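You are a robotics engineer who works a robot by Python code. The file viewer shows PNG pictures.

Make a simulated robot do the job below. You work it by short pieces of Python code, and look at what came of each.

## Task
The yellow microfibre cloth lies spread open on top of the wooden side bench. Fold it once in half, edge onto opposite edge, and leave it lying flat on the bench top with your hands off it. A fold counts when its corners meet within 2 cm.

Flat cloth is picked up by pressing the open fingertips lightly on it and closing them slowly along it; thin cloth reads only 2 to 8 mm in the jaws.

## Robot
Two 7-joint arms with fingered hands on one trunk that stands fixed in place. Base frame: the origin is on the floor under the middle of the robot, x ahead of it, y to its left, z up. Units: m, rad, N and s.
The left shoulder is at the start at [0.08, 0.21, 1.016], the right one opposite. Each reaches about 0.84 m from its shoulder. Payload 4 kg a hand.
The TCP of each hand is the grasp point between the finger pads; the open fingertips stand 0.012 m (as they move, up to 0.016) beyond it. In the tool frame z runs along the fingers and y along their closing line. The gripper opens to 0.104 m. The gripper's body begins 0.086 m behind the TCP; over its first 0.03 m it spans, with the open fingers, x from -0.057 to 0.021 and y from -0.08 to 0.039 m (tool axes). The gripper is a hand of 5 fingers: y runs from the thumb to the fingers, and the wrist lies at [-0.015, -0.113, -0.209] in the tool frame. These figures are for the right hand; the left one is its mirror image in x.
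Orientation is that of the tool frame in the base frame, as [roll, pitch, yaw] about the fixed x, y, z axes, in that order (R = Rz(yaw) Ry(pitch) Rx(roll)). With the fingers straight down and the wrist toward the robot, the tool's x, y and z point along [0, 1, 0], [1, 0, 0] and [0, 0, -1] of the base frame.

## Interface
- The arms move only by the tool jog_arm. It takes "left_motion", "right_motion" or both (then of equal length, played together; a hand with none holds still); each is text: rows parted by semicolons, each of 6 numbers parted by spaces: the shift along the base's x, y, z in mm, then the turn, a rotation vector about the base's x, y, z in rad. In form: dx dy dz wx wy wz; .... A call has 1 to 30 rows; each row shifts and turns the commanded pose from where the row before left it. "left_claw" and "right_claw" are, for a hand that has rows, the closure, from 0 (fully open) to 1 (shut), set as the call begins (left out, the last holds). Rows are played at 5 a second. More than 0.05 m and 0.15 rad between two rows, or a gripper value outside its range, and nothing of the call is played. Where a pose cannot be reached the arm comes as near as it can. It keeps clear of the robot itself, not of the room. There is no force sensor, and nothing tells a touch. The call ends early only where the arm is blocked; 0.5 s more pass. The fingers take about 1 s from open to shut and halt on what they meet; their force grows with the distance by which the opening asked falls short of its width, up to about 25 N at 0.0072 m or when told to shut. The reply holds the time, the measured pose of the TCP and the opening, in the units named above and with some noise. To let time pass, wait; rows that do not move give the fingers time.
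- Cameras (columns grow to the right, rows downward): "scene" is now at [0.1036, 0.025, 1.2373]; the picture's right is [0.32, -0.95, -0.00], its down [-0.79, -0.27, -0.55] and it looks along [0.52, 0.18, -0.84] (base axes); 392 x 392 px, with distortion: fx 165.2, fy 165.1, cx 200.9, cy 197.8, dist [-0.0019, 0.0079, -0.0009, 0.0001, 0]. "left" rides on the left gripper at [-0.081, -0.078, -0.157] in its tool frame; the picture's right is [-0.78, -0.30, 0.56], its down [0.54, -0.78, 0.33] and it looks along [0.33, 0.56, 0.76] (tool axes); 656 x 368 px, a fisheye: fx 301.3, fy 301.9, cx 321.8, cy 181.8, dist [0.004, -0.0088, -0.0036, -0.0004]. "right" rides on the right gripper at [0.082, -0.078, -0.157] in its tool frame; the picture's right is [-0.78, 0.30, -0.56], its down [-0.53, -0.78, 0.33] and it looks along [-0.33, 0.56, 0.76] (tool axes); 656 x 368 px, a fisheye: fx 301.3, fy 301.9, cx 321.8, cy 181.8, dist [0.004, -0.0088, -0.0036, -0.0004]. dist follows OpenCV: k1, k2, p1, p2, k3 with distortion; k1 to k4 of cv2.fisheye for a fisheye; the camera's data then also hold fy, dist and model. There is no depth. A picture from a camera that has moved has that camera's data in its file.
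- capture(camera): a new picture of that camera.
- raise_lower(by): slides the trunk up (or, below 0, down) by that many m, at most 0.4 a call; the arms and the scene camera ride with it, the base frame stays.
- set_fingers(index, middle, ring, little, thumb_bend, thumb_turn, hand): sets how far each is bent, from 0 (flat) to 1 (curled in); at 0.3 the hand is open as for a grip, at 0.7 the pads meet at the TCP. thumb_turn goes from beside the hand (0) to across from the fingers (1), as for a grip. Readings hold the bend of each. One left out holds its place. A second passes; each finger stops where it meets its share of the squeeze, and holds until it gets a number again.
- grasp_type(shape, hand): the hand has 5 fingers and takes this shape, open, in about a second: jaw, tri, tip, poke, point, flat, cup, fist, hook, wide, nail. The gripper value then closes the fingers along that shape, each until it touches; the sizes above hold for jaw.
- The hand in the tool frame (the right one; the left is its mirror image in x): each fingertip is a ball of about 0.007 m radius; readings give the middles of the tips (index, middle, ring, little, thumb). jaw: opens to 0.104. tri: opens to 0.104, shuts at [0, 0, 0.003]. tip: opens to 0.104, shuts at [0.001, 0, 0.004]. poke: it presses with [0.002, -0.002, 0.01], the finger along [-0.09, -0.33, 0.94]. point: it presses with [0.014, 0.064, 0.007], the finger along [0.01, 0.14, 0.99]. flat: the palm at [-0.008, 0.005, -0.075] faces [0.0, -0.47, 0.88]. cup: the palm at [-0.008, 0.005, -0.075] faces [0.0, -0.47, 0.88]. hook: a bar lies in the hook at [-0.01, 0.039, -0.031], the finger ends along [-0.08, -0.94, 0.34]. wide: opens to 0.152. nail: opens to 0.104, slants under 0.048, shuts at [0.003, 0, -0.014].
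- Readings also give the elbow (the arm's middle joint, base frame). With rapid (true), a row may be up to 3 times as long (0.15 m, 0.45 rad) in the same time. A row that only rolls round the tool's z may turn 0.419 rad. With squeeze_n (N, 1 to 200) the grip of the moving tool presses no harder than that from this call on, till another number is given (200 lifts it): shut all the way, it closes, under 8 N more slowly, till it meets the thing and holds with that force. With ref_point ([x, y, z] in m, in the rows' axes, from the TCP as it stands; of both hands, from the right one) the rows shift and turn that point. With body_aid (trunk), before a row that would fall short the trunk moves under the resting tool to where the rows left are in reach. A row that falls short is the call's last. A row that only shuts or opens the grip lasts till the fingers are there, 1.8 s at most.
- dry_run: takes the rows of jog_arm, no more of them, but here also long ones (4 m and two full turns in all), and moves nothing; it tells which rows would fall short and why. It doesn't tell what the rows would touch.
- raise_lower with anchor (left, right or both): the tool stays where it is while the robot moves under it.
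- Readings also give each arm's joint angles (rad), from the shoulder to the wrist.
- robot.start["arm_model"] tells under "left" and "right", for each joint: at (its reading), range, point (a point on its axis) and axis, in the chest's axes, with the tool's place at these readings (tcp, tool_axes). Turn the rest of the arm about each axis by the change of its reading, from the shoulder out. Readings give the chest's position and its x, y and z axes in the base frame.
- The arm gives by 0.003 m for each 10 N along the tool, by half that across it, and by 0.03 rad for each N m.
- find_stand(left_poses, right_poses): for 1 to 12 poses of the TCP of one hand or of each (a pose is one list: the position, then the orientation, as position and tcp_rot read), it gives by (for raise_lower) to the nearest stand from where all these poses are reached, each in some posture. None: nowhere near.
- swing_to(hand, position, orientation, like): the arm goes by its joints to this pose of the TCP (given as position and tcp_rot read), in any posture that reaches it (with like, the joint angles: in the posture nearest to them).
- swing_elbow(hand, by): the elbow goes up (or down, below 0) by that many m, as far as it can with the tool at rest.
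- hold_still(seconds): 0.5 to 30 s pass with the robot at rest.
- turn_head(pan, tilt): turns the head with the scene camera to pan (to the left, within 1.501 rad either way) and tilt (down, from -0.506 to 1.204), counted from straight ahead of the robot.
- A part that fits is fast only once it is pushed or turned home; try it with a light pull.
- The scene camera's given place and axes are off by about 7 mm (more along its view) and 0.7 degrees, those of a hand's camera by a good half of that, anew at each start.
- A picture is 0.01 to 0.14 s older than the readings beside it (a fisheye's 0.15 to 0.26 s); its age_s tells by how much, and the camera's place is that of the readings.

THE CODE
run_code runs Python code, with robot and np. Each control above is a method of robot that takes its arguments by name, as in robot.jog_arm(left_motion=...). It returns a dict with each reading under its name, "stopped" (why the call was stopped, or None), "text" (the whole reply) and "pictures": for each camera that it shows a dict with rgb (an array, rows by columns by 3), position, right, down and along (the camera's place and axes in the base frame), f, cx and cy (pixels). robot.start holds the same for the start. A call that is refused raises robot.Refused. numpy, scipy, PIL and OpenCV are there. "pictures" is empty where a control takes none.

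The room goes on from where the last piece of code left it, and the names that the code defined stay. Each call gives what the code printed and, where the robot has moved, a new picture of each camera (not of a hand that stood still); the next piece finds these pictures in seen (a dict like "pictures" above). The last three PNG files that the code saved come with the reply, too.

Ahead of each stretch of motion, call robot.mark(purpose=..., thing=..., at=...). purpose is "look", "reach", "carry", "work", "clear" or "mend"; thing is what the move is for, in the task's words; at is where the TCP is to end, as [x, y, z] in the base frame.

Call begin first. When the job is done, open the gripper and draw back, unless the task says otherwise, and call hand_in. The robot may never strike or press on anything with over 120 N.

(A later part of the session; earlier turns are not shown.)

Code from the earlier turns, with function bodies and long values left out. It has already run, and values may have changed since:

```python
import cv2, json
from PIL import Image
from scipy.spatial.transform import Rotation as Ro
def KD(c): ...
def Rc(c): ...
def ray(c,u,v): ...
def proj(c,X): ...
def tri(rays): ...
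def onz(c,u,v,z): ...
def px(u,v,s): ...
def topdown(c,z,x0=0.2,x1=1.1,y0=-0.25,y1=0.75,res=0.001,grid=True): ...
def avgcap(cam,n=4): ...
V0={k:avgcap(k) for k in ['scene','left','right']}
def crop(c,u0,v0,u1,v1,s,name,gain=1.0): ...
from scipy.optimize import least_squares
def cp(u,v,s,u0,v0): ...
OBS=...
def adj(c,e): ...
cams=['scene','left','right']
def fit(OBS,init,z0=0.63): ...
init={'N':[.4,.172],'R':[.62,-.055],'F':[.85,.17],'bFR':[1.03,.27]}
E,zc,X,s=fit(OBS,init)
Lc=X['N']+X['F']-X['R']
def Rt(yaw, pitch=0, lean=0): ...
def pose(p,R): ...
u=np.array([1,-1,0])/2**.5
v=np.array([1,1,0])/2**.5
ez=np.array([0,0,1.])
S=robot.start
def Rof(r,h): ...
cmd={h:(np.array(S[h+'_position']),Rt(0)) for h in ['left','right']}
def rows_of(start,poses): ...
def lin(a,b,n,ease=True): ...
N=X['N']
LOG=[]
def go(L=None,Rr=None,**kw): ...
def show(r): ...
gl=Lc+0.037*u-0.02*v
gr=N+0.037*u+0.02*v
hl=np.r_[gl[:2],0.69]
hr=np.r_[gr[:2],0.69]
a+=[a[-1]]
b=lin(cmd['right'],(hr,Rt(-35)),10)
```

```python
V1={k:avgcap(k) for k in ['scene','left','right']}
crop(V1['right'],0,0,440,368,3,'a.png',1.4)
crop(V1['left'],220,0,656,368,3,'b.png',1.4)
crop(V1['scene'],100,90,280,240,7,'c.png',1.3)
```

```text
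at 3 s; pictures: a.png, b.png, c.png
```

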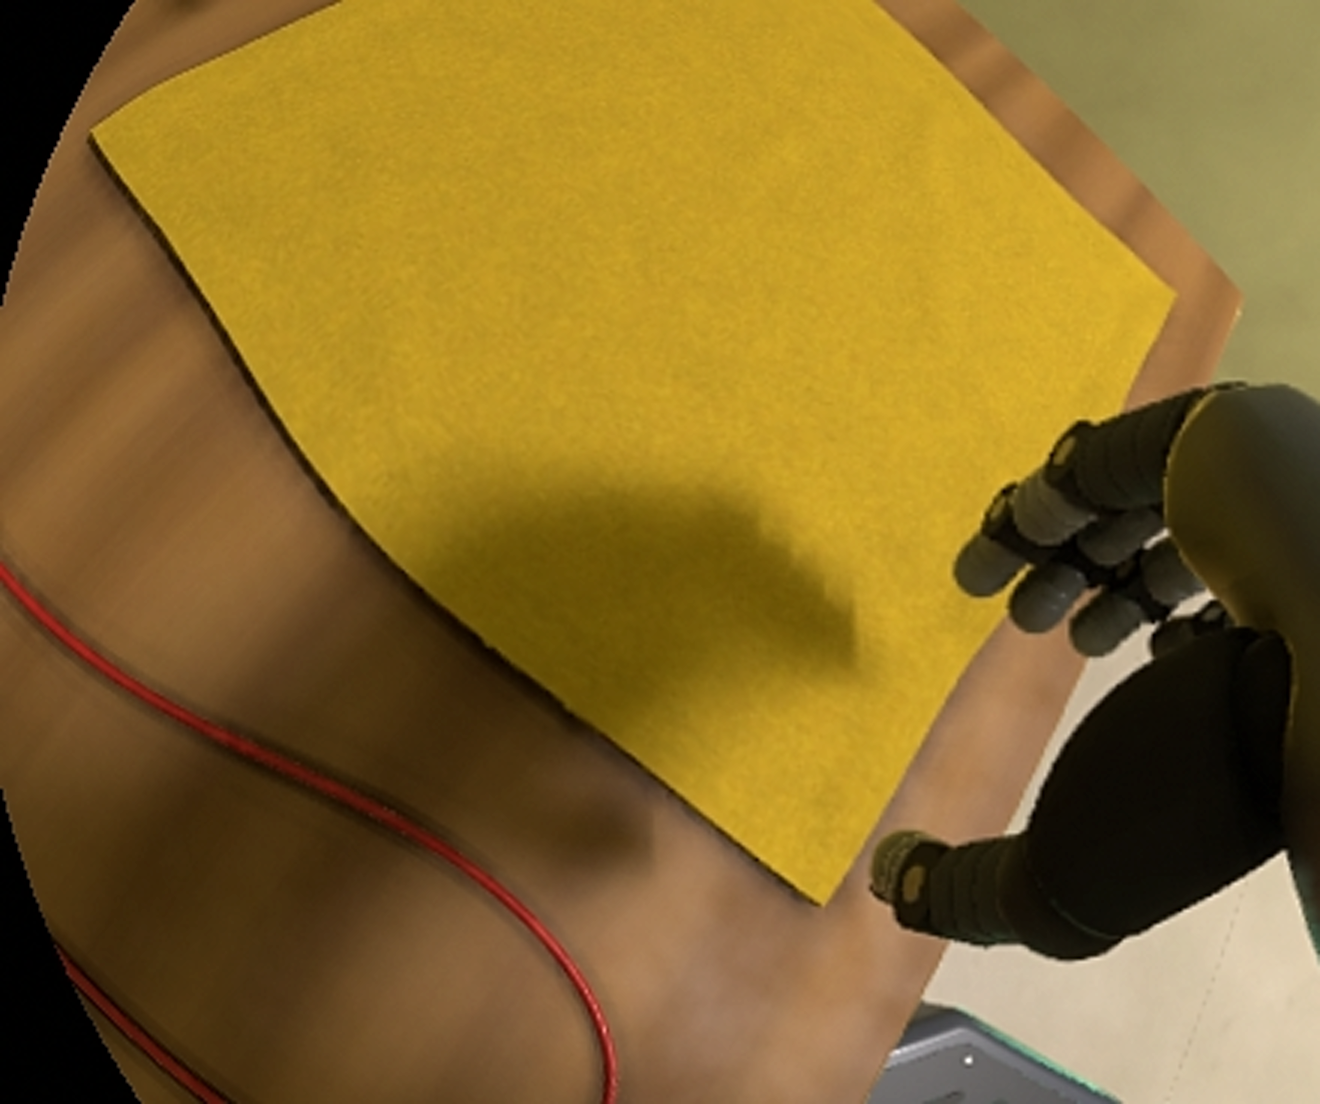

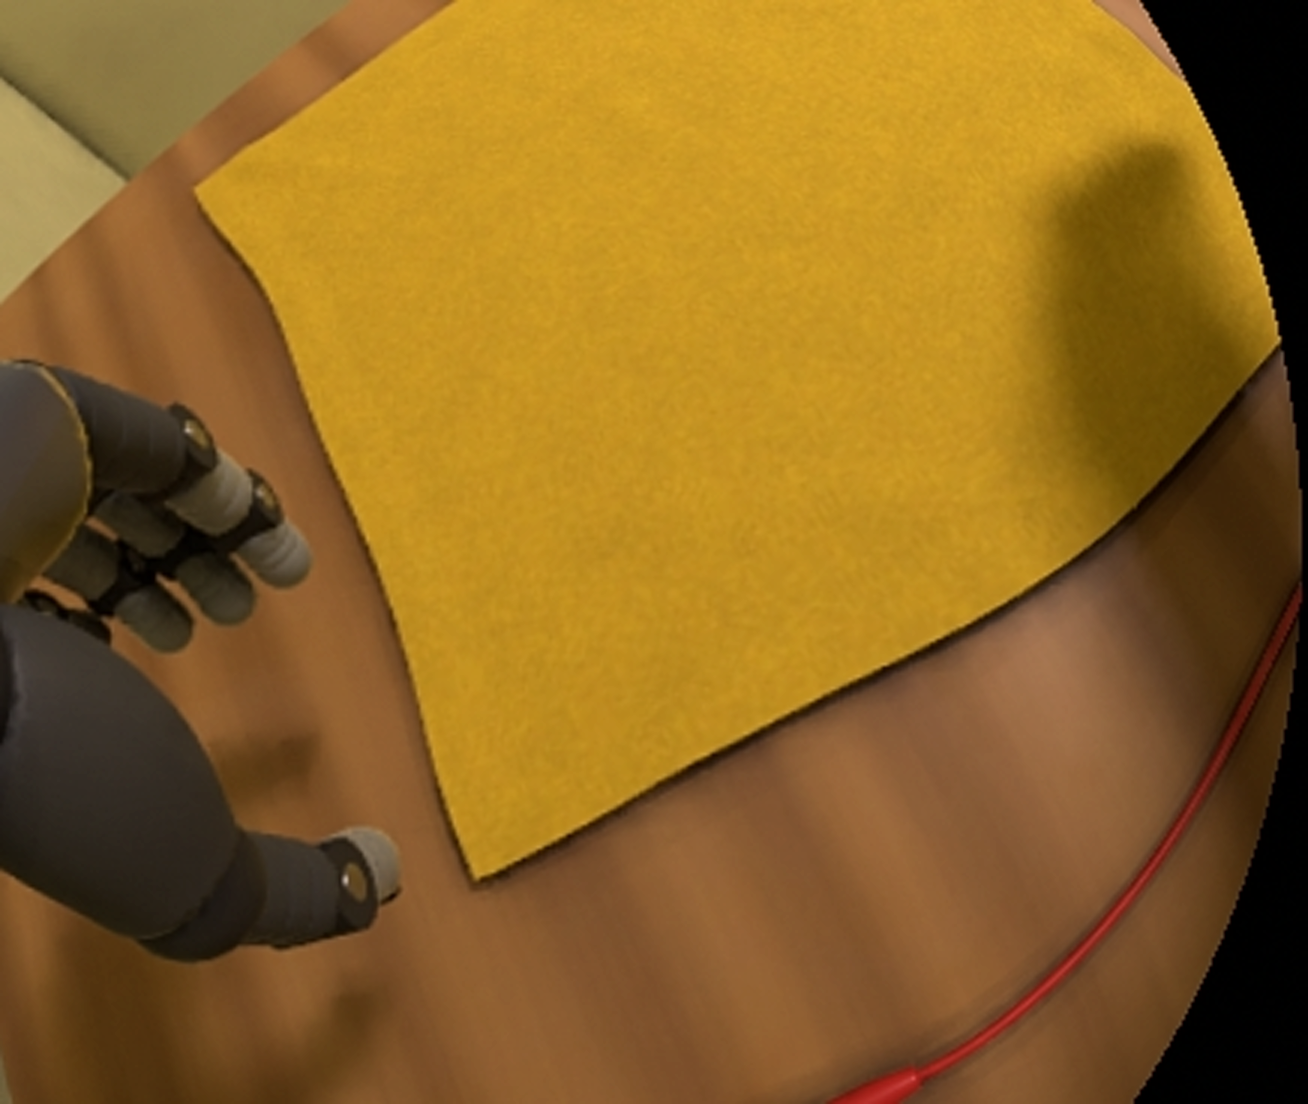

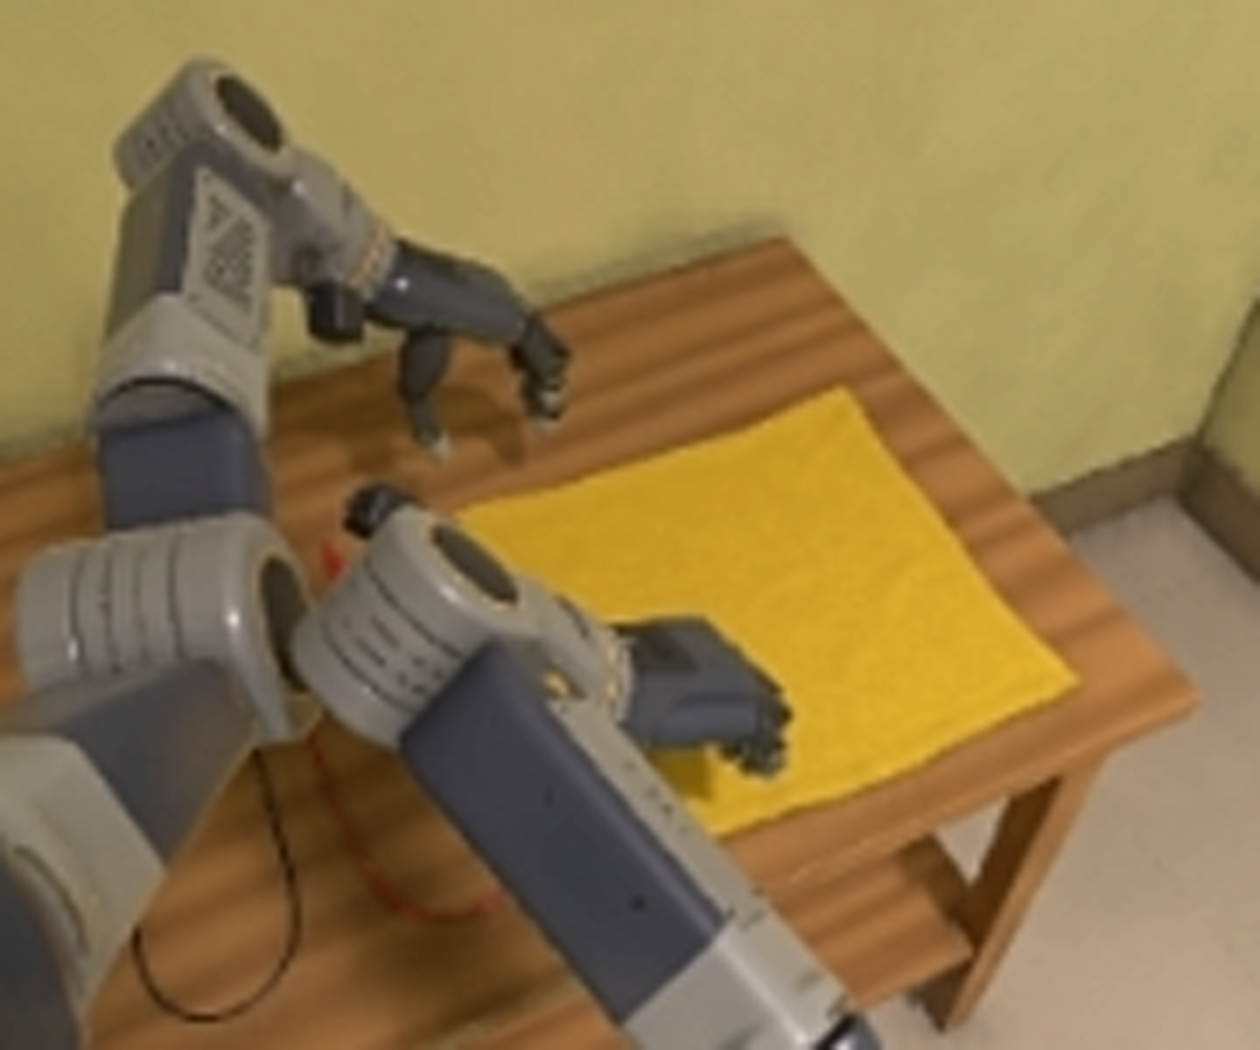

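```python
OBS+= [('right',V1['right'],'N',cp(824,903,3,0,0)),('right',V1['right'],'L',cp(91,131,3,0,0)),('right',V1['right'],'R',cp(1176,293,3,0,0)),('right',V1['right'],'bNR',cp(1242,296,3,0,0)),
('left',V1['left'],'L',cp(475,878,3,220,0)),('left',V1['left'],'F',cp(194,188,3,220,0)),
('scene',V1['scene'],'F',cp(843,385,7,100,90)),('scene',V1['scene'],'R',cp(1080,683,7,100,90)),('scene',V1['scene'],'bFR',cp(785,236,7,100,90)),('scene',V1['scene'],'bNR',cp(1200,695,7,100,90)),
('right',V0['right'],'bNR',cp(1341,704,4,0,0))]
init.update(L=[.64,.4],bNR=[.64,-.13])
E,zc,X,s=fit(OBS,init); print(E,X); print(s.fun[:2*len(OBS)].reshape(-1,2).round(1).tolist())
r1=LOG[-1]
def tipsw(r,h): return np.array(r[h+'_position'])+np.array(r[h+'_fingertips'])@Rof(r,h).T
for h,o in [('right',0),('left',220)]:
    print(h,'raw',((proj(V1[h],tipsw(r1,h))-[o,0]+.5)*3-.5).round().tolist(),'adj',((proj(adj(V1[h],E[h]),tipsw(r1,h))-[o,0]+.5)*3-.5).round().tolist())
for a_,b_ in ['NL','LF','FR','RN']: print(a_,b_,np.linalg.norm(X[a_]-X[b_]))
Image.fromarray(topdown(adj(V1['right'],E['right']),zc,0.3,0.9,-0.15,0.5,0.0005)).save('a.png')
Image.fromarray(topdown(adj(V1['left'],E['left']),zc,0.3,0.9,-0.15,0.5,0.0005)).save('b.png')
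```

```text
z 0.6253727461811638 +- 0.0023346282247895186 cost 10.601508857947902
{'scene': array([ 0.0025, -0.0054,  0.0067, -0.0019,  0.0021, -0.0003]), 'left': array([ 0.0026,  0.0031,  0.0005, -0.0026,  0.0021,  0.0022]), 'right': array([ 0.0017,  0.0006, -0.0037, -0.0031, -0.0014,  0.0001])} {'N': array([0.3949, 0.1726, 0.6254]), 'R': array([ 0.6252, -0.0582,  0.6254]), 'F': array([0.8593, 0.167 , 0.6254]), 'bFR': array([1.04  , 0.2716, 0.6224]), 'L': array([0.6304, 0.3969, 0.6254]), 'bNR': array([ 0.6428, -0.1319,  0.6224])}
[[-0.9, -0.5], [0.5, 0.5], [0.4, -0.3], [0.0, 0.6], [0.2, -0.2], [-0.2, -0.7], [0.0, -0.7], [0.2, -0.1], [0.3, 0.4], [-0.4, 0.2], [0.4, 0.2], [0.2, 0.2], [-1.6, 0.1], [1.2, -0.7], [-0.1, 0.1], [0.0, 0.8], [0.6, 0.3], [0.6, -0.1], [-0.2, 0.3], [-1.0, -0.3], [-0.0, 0.2]]
right raw [[983.0, 568.0], [1038.0, 605.0], [1096.0, 630.0], [1177.0, 647.0], [914.0, 872.0]] adj [[977.0, 562.0], [1031.0, 598.0], [1088.0, 623.0], [1169.0, 640.0], [908.0, 860.0]]
left raw [[302.0, 576.0], [246.0, 612.0], [187.0, 643.0], [103.0, 656.0], [380.0, 883.0]] adj [[289.0, 561.0], [233.0, 597.0], [174.0, 629.0], [90.0, 641.0], [366.0, 867.0]]
N L 0.32514217233161474
L F 0.324419318442246
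F R 0.32489709937033034
R N 0.32602229062734256
at 3 s; pictures: a.png, b.png
```

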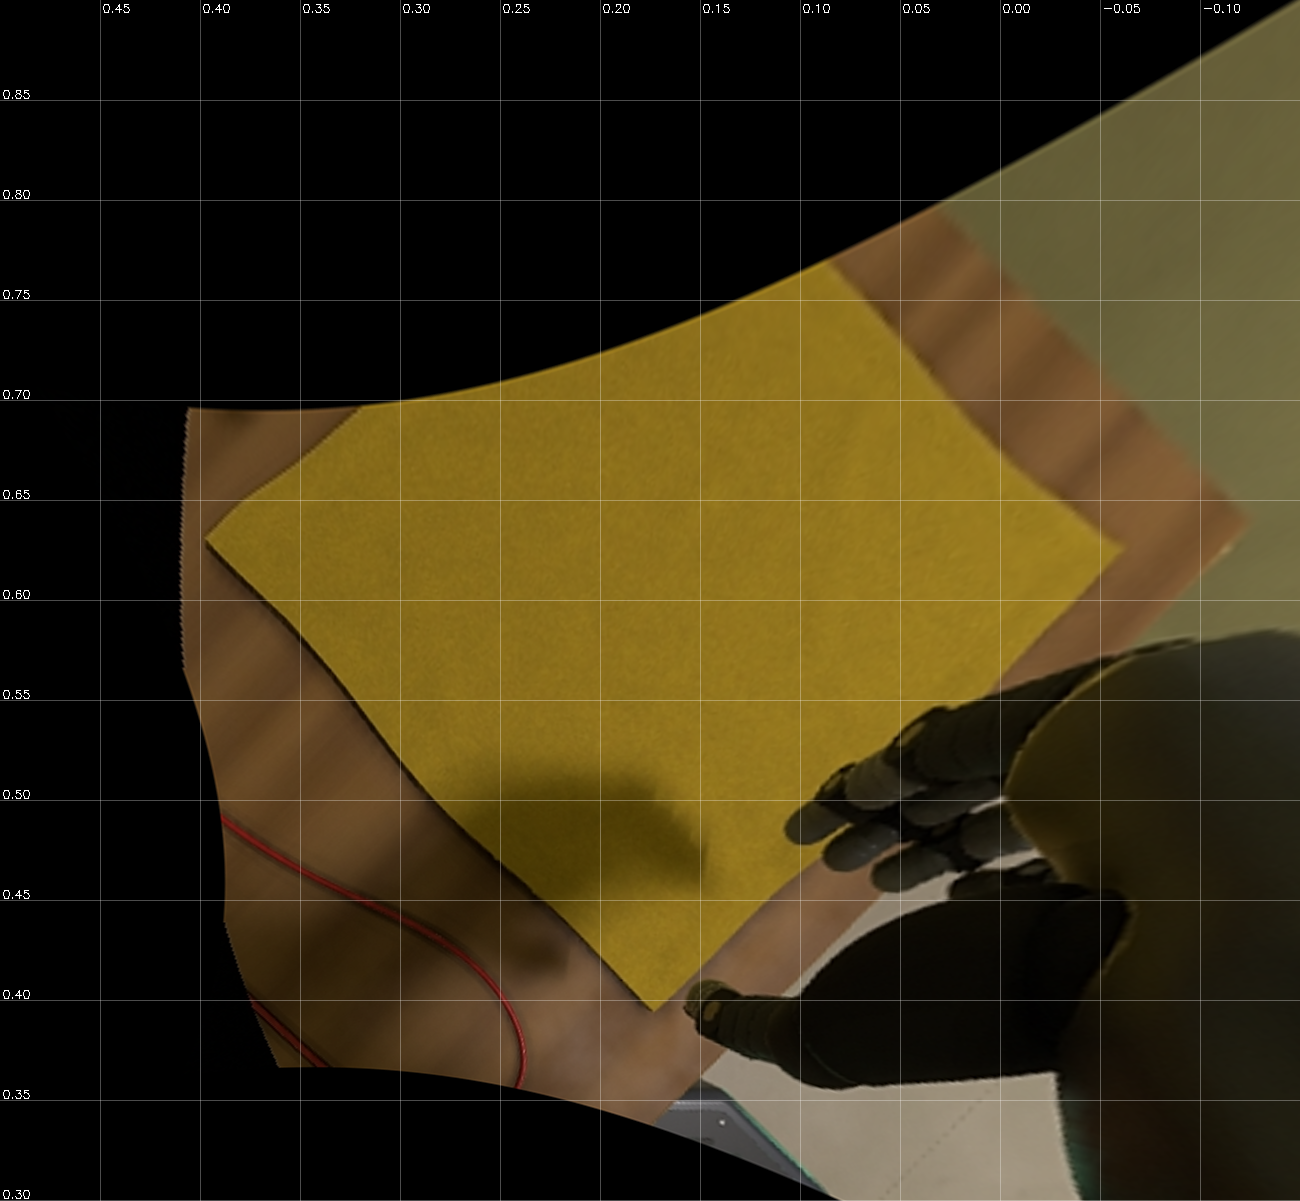

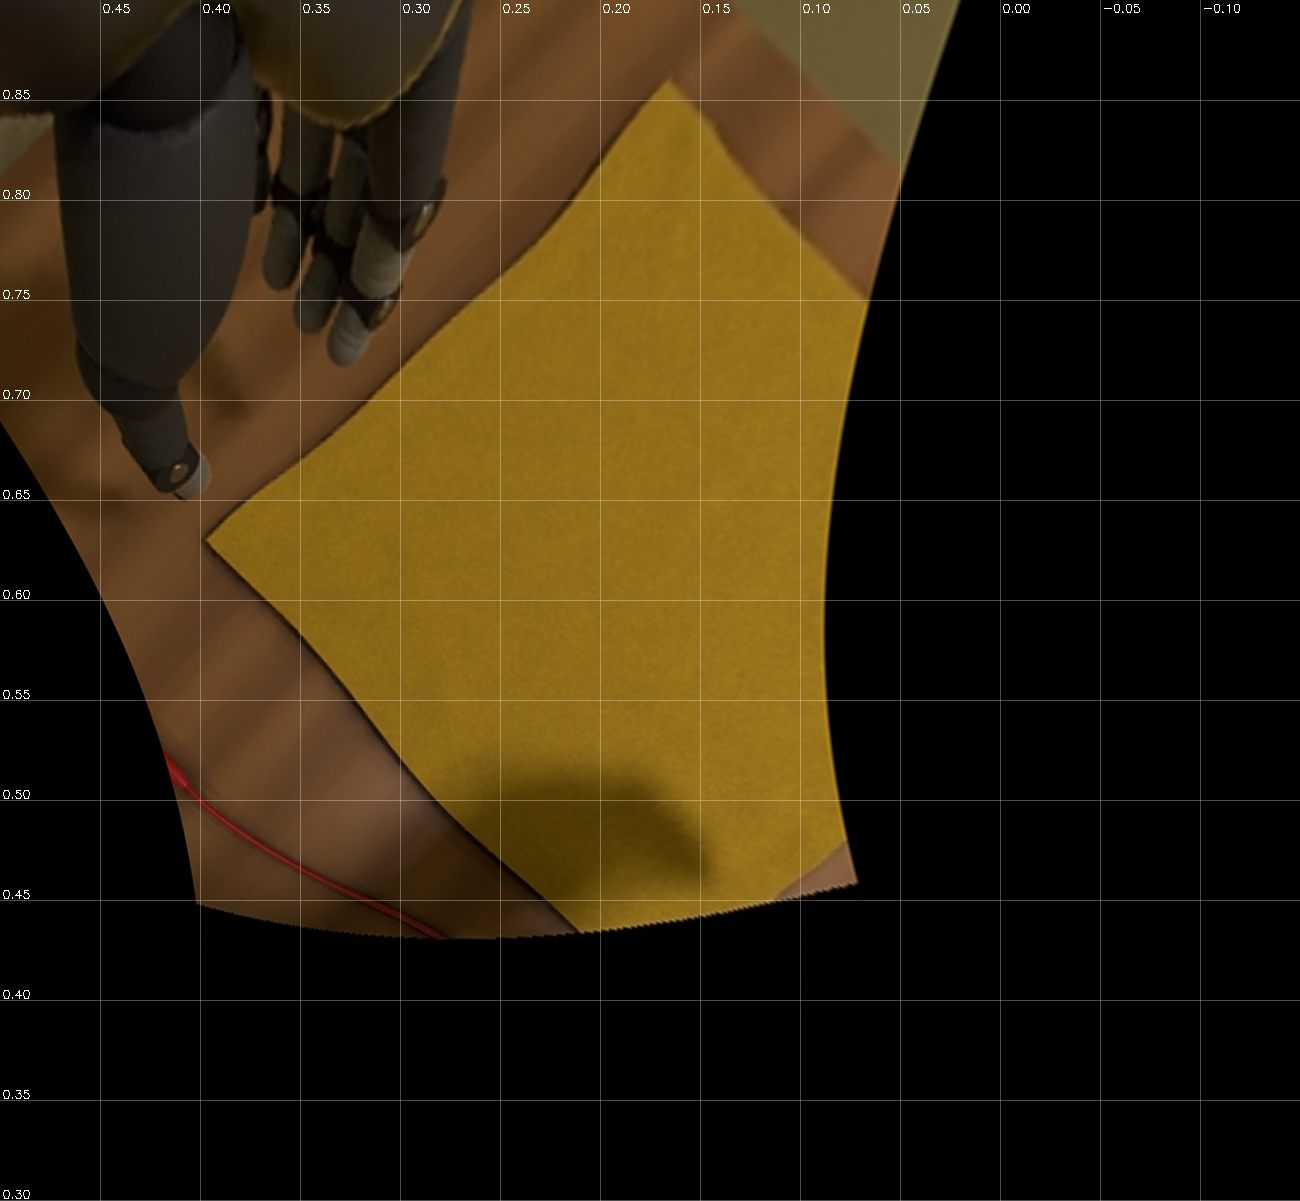

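```python
FIX=[]
for h,o,pts in [('right',0,[(983,570),(1034,606),(1095,631)]),('left',220,[(283,559),(227,597),(165,624)])]:
    T=tipsw(r1,h)
    for i,p_ in enumerate(pts): FIX.append((h,V1[h],T[i],cp(*p_,3,o,0)))
def fit(OBS,init,z0=0.625):
    names=list(init)
    def un(p):
        E={k:p[6*i:6*i+6] for i,k in enumerate(cams)}; z=p[18]
        X={n:np.array([p[19+2*i],p[20+2*i],z-(0.003 if n[0]=='b' else 0)]) for i,n in enumerate(names)}
        return E,z,X
    def res(p):
        E,z,X=un(p); r=[]
        for k,c,n,uv in OBS: r+=list((proj(adj(c,E[k]),X[n])[0]-uv)/(0.4 if k=='scene' else 0.9))
        for k,c,Y,uv in FIX: r+=list((proj(adj(c,E[k]),Y)[0]-uv)/1.5)
        for k in cams:
            s=(0.005,0.008) if k=='scene' else (0.0025,0.005)
            r+=list(E[k][:3]/s[0])+list(E[k][3:]/s[1])
        return np.array(r)
    p0=np.r_[np.zeros(18),z0,np.concatenate([init[n][:2] for n in names])]
    s=least_squares(res,p0,x_scale=0.01); C=np.linalg.inv(s.jac.T@s.jac)
    E,z,X=un(s.x); print('z',z,'+-',np.sqrt(C[18,18]),'cost',s.cost); return E,z,X,s
E,zc,X,s=fit(OBS,init); print(E,X)
from scipy.ndimage import map_coordinates, gaussian_filter1d
def edgeprof(c,A,B,inw,z):
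    d=(B-A); Ln=np.linalg.norm(d); d/=Ln
    ss=np.arange(0.004,Ln-0.004,0.001); tt=np.arange(-0.02,0.02,0.0001)
    pts=A+ss[:,None,None]*d+tt[None,:,None]*inw; pts[...,2]=z
    uv=proj(c,pts.reshape(-1,3)); g=c['rgb'][...,1].astype(float)-c['rgb'][...,2]
    im=map_coordinates(g,[uv[:,1],uv[:,0]],order=3).reshape(len(ss),-1)
    gr=gaussian_filter1d(im,5,axis=1,order=1)
    return ss,tt[gr.argmax(1)]
W=np.full((900,1400,3),255,np.uint8)
for j,(k,c,a_,b_,inw) in enumerate([('right',V1,'N','L',u),('left',V1,'N','L',u),('left',V1,'L','F',-v),('right',V0,'N','R',v)]):
    ss,t=edgeprof(adj(c[k],E[k]),X[a_].copy(),X[b_].copy(),inw,zc)
    t=gaussian_filter1d(t,1.5)
    cv2.polylines(W,[np.stack([ss*4200,150+j*200-t*15000],1).astype(np.int32)],False,(0,0,0),1)
    cv2.line(W,(0,150+j*200),(1400,150+j*200),(200,200,255))
for x in np.arange(0,0.33,0.01): cv2.line(W,(int(x*4200),0),(int(x*4200),15),(0,0,0)); cv2.putText(W,str(int(round(x*100))),(int(x*4200),28),0,.4,(0,0,0))
Image.fromarray(W).save('a.png')
```

```text
z 0.6243559432305263 +- 0.0013639382803039713 cost 12.124355637707854
{'scene': array([ 0.003 , -0.0057,  0.0084, -0.002 ,  0.0016, -0.0016]), 'left': array([ 0.004 ,  0.0035,  0.0026, -0.002 ,  0.0012, -0.0011]), 'right': array([ 0.0004, -0.0006, -0.0019, -0.0034,  0.    , -0.0026])} {'N': array([0.3962, 0.1724, 0.6244]), 'R': array([ 0.6264, -0.0574,  0.6244]), 'F': array([0.8595, 0.1678, 0.6244]), 'bFR': array([1.041 , 0.2727, 0.6214]), 'L': array([0.6302, 0.396 , 0.6244]), 'bNR': array([ 0.6443, -0.1314,  0.6214])}
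at 3 s; pictures: a.png
```

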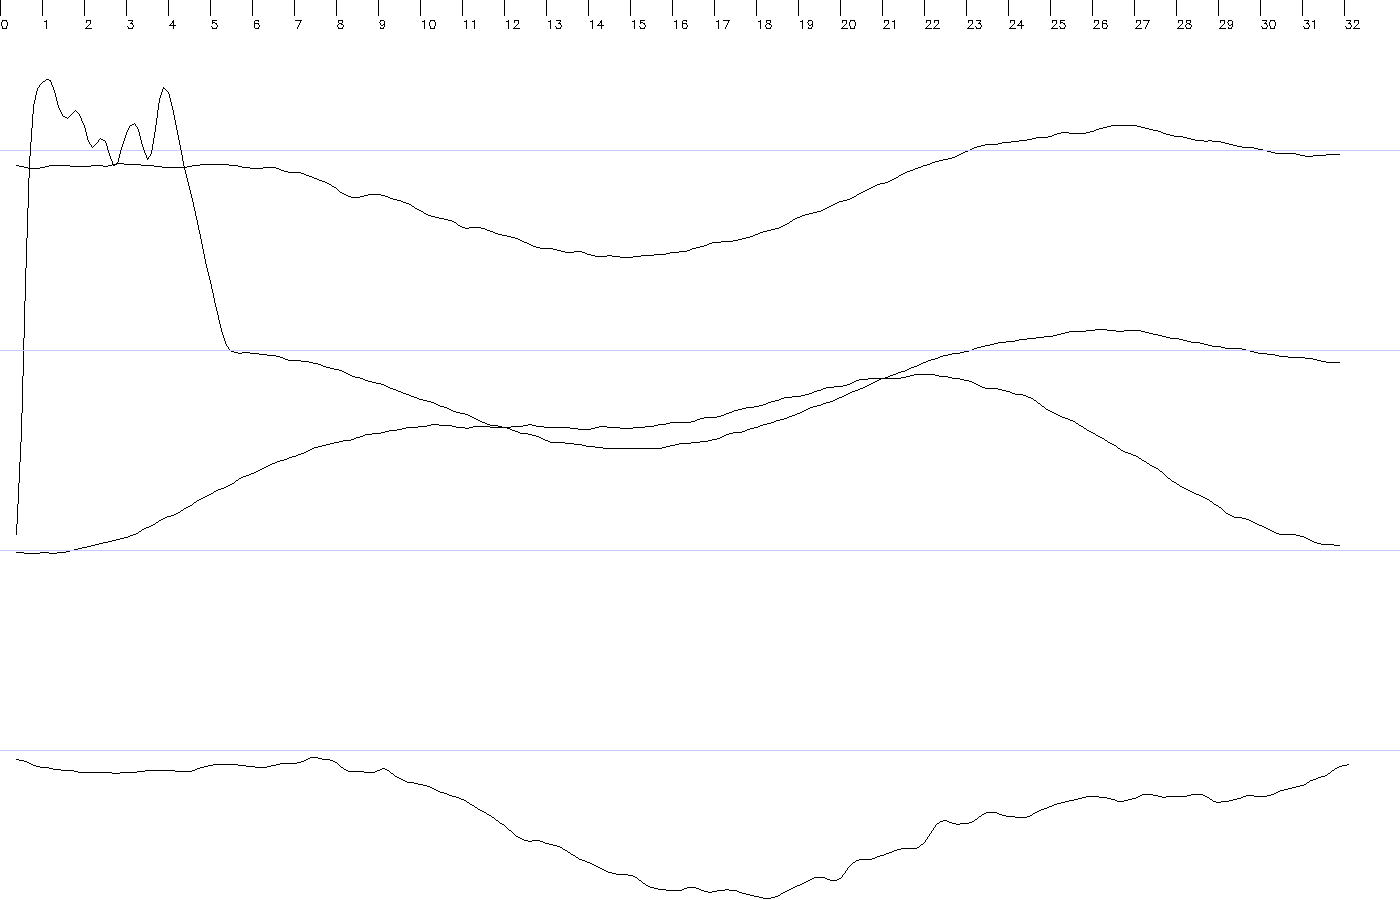

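```python
N,Lc,F,Rr_=X['N'],X['L'],X['F'],X['R']
gl=Lc+0.029*u-0.024*v; gr=N+0.029*u+0.020*v
RL=Rt(-45,2); RR=Rt(-35,2)
pl=np.r_[gl[:2],0.640]-[0.0013,0.002,0]; pr=np.r_[gr[:2],0.640]+[0.0017,0.0014,0]
a=lin(cmd['left'],(pl,RL),5); b=lin(cmd['right'],(pr,RR),5)
print(robot.dry_run(left_motion=rows_of(cmd['left'],a+[(pl-0.012*ez,RL)]),right_motion=rows_of(cmd['right'],b+[(pr-0.012*ez,RR)]))['text'])
robot.mark(purpose='reach',thing='yellow microfibre cloth',at=[float(pl[0]),float(pl[1]),0.632])
r=go(a,b)
def handcrops(tag='',V=None):
    V=V or {k:avgcap(k,2) for k in ['left','right']}
    crop(V['right'],200,110,440,368,4,'a.png',1.5); crop(V['left'],216,110,456,368,4,'b.png',1.5); return V
V2=handcrops()
```

```text
every row is in reach
left fingertips at the last pose, as now bent (base frame): [[0.653, 0.327, 0.627], [0.665, 0.339, 0.627], [0.677, 0.35, 0.631], [0.689, 0.36, 0.643], [0.606, 0.383, 0.626]]
right fingertips at the last pose, as now bent (base frame): [[0.465, 0.152, 0.625], [0.456, 0.138, 0.625], [0.447, 0.124, 0.629], [0.438, 0.111, 0.641], [0.402, 0.188, 0.623]]
t 5.6 stopped None chest [0.0037, 0.002, 1.0152]
left [0.6318 0.356  0.6427] err [-0.6686 -0.5193  2.7   ] rot err [-0.0047 -0.0005 -0.0024] w 0.0566 elbow [0.2984, 0.306, 0.8283] q [0.429, 0.956, 0.129, 0.627, 0.559, -1.405, -1.347]
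   tips tool [[-0.0065, 0.0358, 0.0041], [0.0107, 0.0365, 0.0042], [0.027, 0.0358, 0.0003], [0.0001, -0.0371, 0.0027]] z [0.64   0.6399 0.6437 0.6386] bend [0.48, 0.48, 0.48, 0.48, 0.49, 1.0]
right [0.4323 0.1663 0.6387] err [-0.2872 -1.1683 -1.3   ] rot err [-0.0023  0.002   0.0001] w 0.0567 elbow [0.1877, -0.0375, 0.7939] q [-1.018, 0.798, -0.091, 0.89, -0.62, -1.74, 1.599]
   tips tool [[0.0067, 0.0351, 0.0034], [-0.0105, 0.0356, 0.0039], [-0.0263, 0.0365, 0.0001], [-0.0014, -0.0368, 0.0026]] z [0.6365 0.6361 0.6399 0.6348] bend [0.48, 0.48, 0.48, 0.48, 0.49, 1.0]
at 6 s; pictures: scene, right, left, a.png, b.png
```

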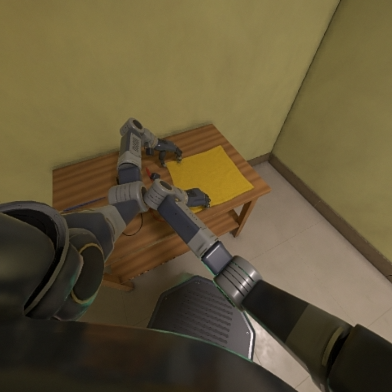

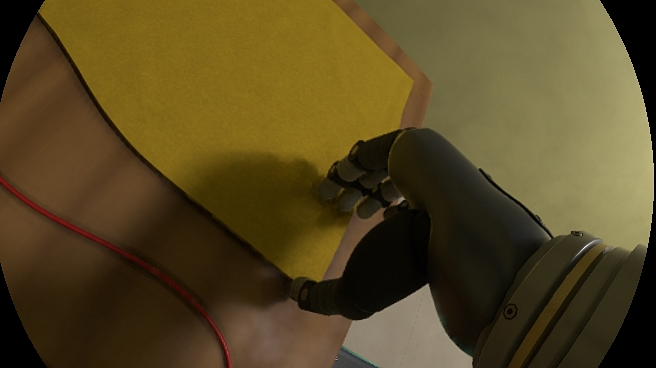

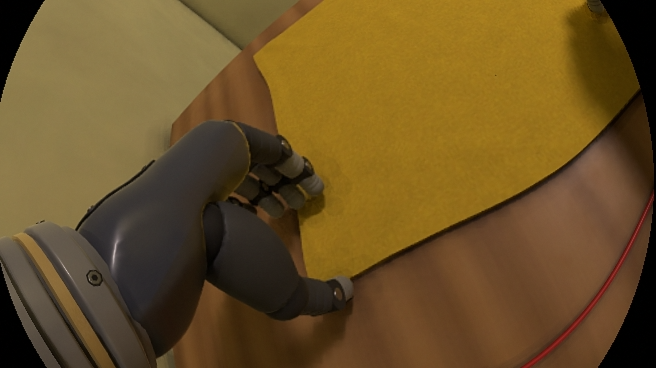

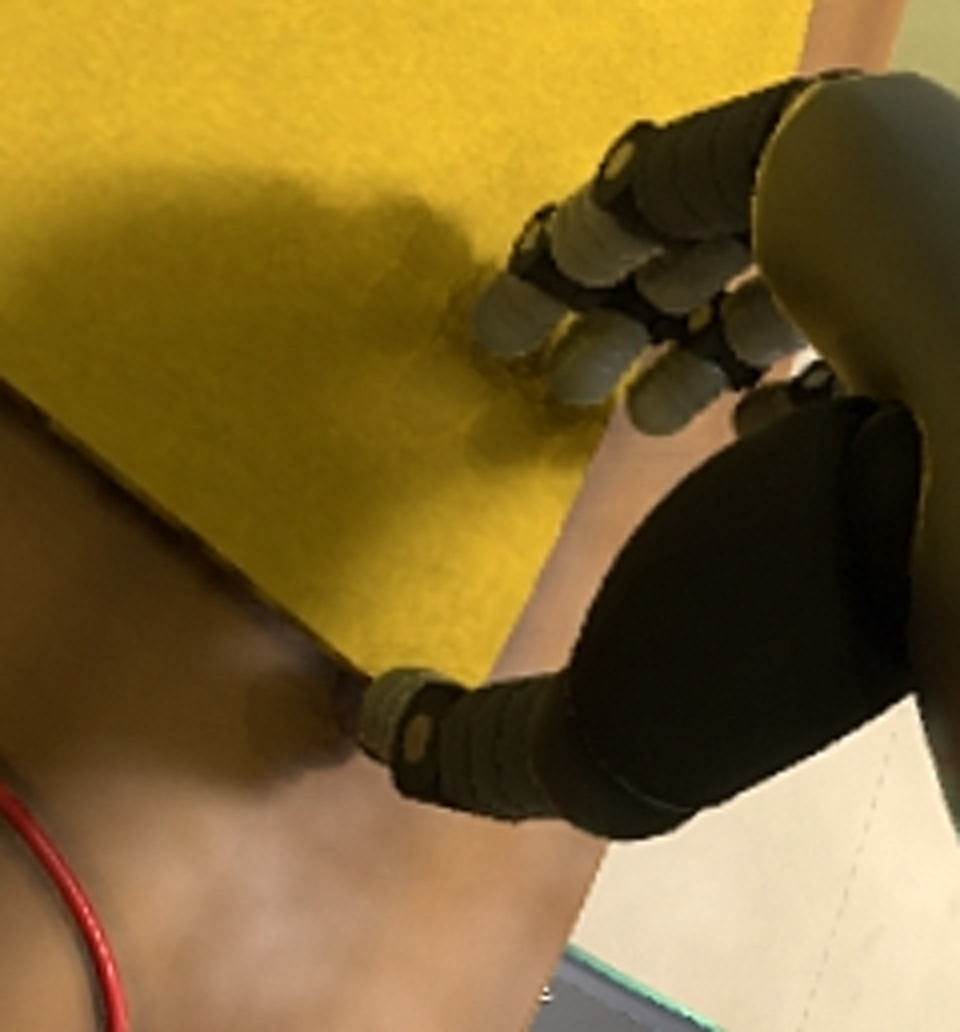

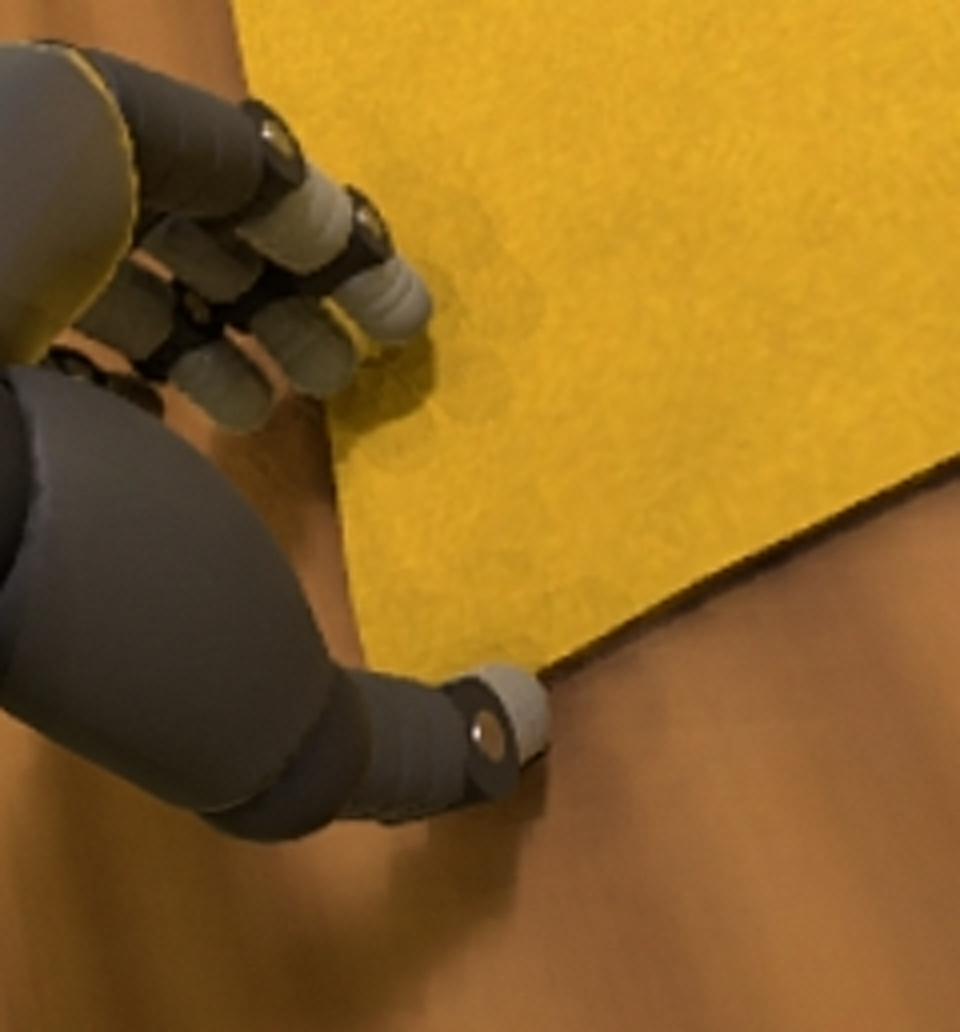

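```python
def mv(dl=None,dr=None,n=2,hold=0,**kw):
    a=b=None
    if dl is not None: a=lin(cmd['left'],(cmd['left'][0]+np.array(dl),cmd['left'][1]),n); a+=[a[-1]]*hold
    if dr is not None: b=lin(cmd['right'],(cmd['right'][0]+np.array(dr),cmd['right'][1]),n); b+=[b[-1]]*hold
    return go(a,b,**kw)
r=mv([0,0,-0.0095],[0,0,-0.006],n=2)
V3=handcrops()
```

```text
t 6.5 stopped None chest [0.0035, 0.002, 1.0153]
left [0.6317 0.3559 0.6344] err [-0.7686 -0.6193  3.9   ] rot err [-0.0047 -0.0005 -0.0024] w 0.0565 elbow [0.2941, 0.3036, 0.827] q [0.429, 0.956, 0.131, 0.6, 0.56, -1.381, -1.361]
   tips tool [[-0.0065, 0.0358, 0.0041], [0.0102, 0.036, 0.0043], [0.027, 0.0358, 0.0003], [0.0001, -0.0371, 0.0027]] z [0.6317 0.6315 0.6354 0.6303] bend [0.48, 0.48, 0.48, 0.48, 0.49, 1.0]
right [0.432  0.1666 0.6352] err [-0.5872 -0.8683  1.2   ] rot err [-0.0023  0.002   0.0001] w 0.0567 elbow [0.1865, -0.0442, 0.7917] q [-1.016, 0.792, -0.091, 0.88, -0.62, -1.726, 1.607]
   tips tool [[0.0067, 0.0351, 0.0034], [-0.0103, 0.0351, 0.004], [-0.0263, 0.0365, 0.0001], [-0.0014, -0.0368, 0.0026]] z [0.633  0.6324 0.6364 0.6313] bend [0.48, 0.48, 0.48, 0.48, 0.49, 1.0]
at 6 s; pictures: scene, right, left, a.png, b.png
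```

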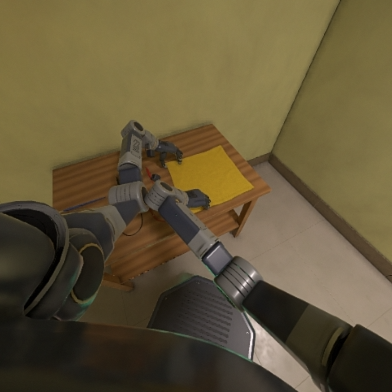

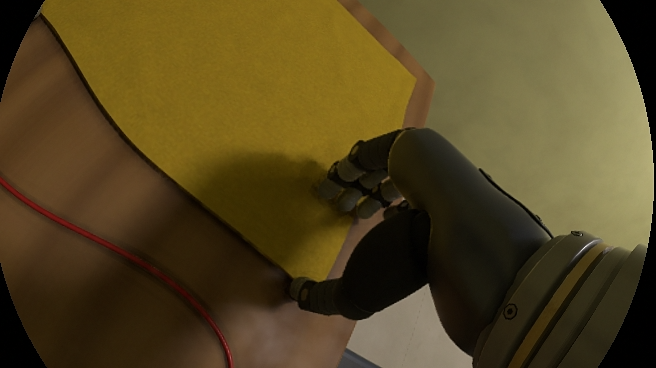

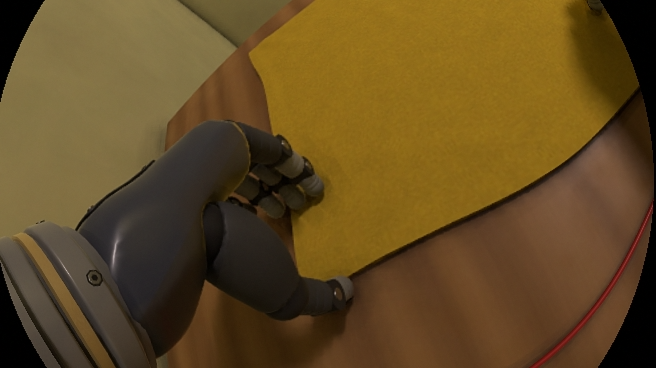

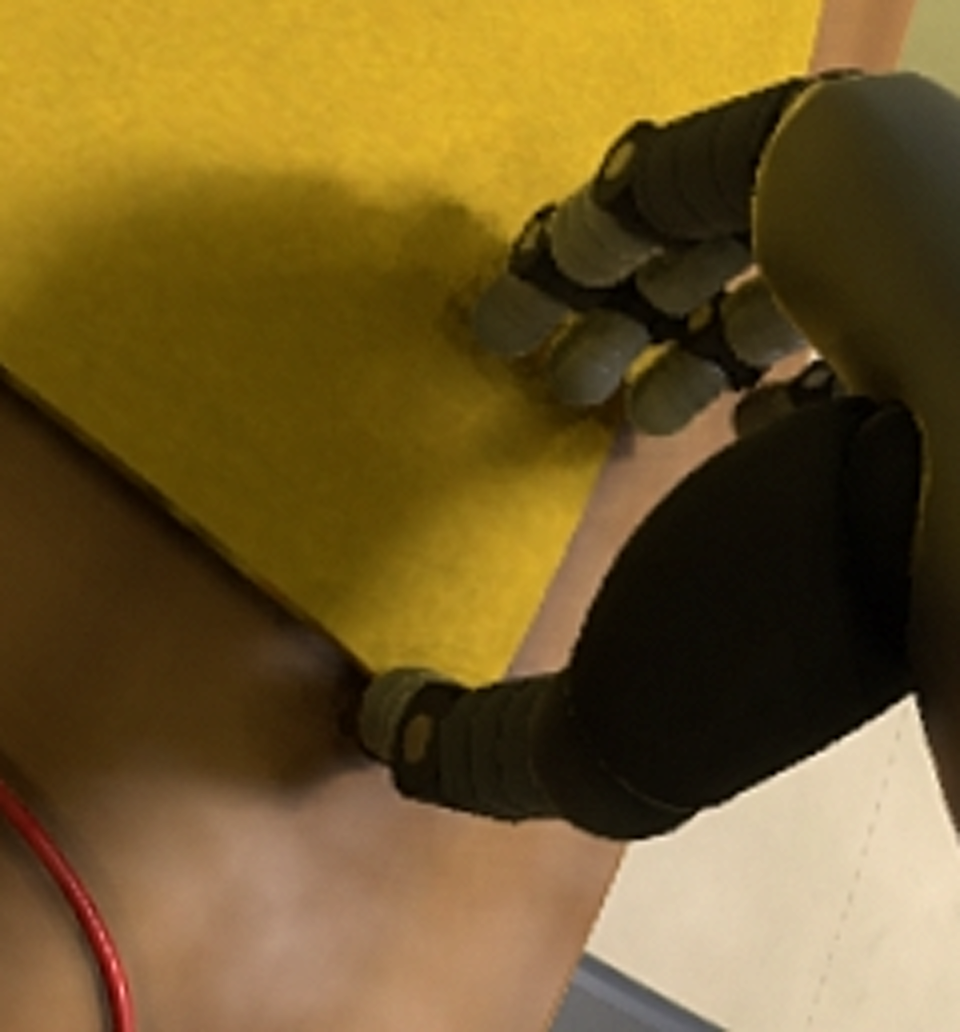

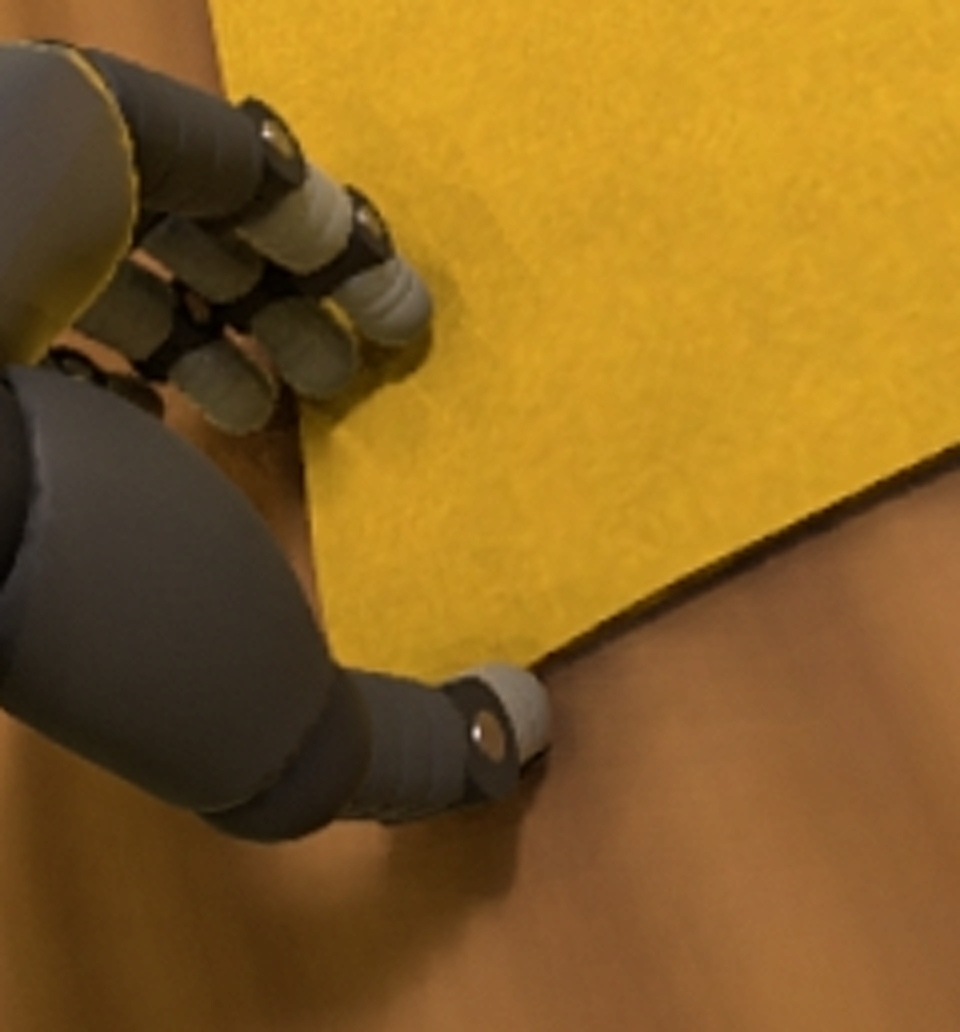

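```python
robot.mark(purpose='reach',thing='yellow microfibre cloth',at=[float(cmd['left'][0][0]),float(cmd['left'][0][1]),0.632])
r=mv([0,0,-0.002],[0,0,-0.001],n=1)
r=mv([0,0,0],0.001*v,n=1,left_claw=0.54,right_claw=0.54)
r=mv([0,0,0],0.001*v,n=1,left_claw=0.63,right_claw=0.63)
V4=handcrops()
```

```text
t 7.2 stopped None chest [0.0022, 0.0011, 1.0151]
left [0.6319 0.3541 0.6323] err [-0.5686 -2.4193  3.8   ] rot err [-0.0047 -0.0033 -0.0024] w 0.0568 elbow [0.2941, 0.3036, 0.827] q [0.429, 0.956, 0.133, 0.595, 0.562, -1.375, -1.367]
   tips tool [[-0.0065, 0.0358, 0.0041], [0.0102, 0.036, 0.0043], [0.027, 0.0358, 0.0003], [0.0001, -0.0371, 0.0027]] z [0.6297 0.6295 0.6334 0.6281] bend [0.48, 0.48, 0.48, 0.48, 0.49, 1.0]
right [0.4317 0.1669 0.6349] err [-0.8872 -0.5683  1.9   ] rot err [ 0.0004 -0.0011  0.0021] w 0.0586 elbow [0.1874, -0.041, 0.7908] q [-1.018, 0.792, -0.091, 0.876, -0.62, -1.724, 1.611]
   tips tool [[0.0067, 0.0351, 0.0034], [-0.0113, 0.0357, 0.0041], [-0.0263, 0.0365, 0.0001], [0.0007, -0.036, 0.0025]] z [0.6328 0.6321 0.6361 0.6311] bend [0.48, 0.48, 0.48, 0.48, 0.46, 1.0]
t 8.3 stopped None chest [0.0026, 0.0011, 1.015]
left [0.6322 0.356  0.6324] err [-0.2686 -0.5193  3.9   ] rot err [-0.0061 -0.0019 -0.0024] w 0.027 elbow [0.294, 0.3046, 0.8253] q [0.429, 0.951, 0.133, 0.6, 0.562, -1.377, -1.367]
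   tips tool [[-0.0066, 0.0171, 0.0031], [0.0106, 0.0214, 0.003], [0.0272, 0.0181, -0.0005], [-0.0011, -0.013, 0.0014]] z [0.63   0.6302 0.6336 0.6305] bend [0.63, 0.6, 0.62, 0.62, 0.62, 1.0]
right [0.4323 0.168  0.6334] err [-0.9943 -0.1754  0.4   ] rot err [0.0005 0.0025 0.0001] w 0.0303 elbow [0.188, -0.0403, 0.7951] q [-1.019, 0.798, -0.091, 0.867, -0.618, -1.723, 1.613]
   tips tool [[0.0053, 0.0168, 0.0016], [-0.0112, 0.0222, 0.0024], [-0.0275, 0.0208, 0.0003], [0.0012, -0.0107, 0.0002]] z [0.6323 0.6317 0.6338 0.6329] bend [0.64, 0.59, 0.6, 0.59, 0.62, 1.0]
t 9.8 stopped None chest [0.0021, 0.0011, 1.0151]
left [0.6319 0.3571 0.6331] err [-0.5686  0.5807  4.6   ] rot err [-0.0061 -0.0019 -0.0024] w 0.0412 elbow [0.294, 0.3046, 0.8253] q [0.429, 0.953, 0.133, 0.6, 0.562, -1.379, -1.365]
   tips tool [[-0.0061, 0.0282, 0.0036], [0.0115, 0.0282, 0.004], [0.0265, 0.0269, 0.0001], [-0.0001, -0.0275, 0.0029]] z [0.6307 0.6302 0.634  0.6291] bend [0.54, 0.54, 0.55, 0.55, 0.54, 1.0]
right [0.4323 0.1675 0.6335] err [-1.7014 -1.3825  0.5   ] rot err [-0.0023  0.002  -0.0009] w 0.0394 elbow [0.188, -0.0403, 0.7951] q [-1.019, 0.798, -0.091, 0.867, -0.62, -1.723, 1.613]
   tips tool [[0.0059, 0.0287, 0.0046], [-0.0103, 0.0273, 0.0031], [-0.0275, 0.0251, 0.0001], [0.0001, -0.0244, 0.0023]] z [0.6299 0.6314 0.6344 0.6304] bend [0.54, 0.54, 0.57, 0.56, 0.56, 1.0]
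at 11 s; pictures: scene, right, left, a.png, b.png
```

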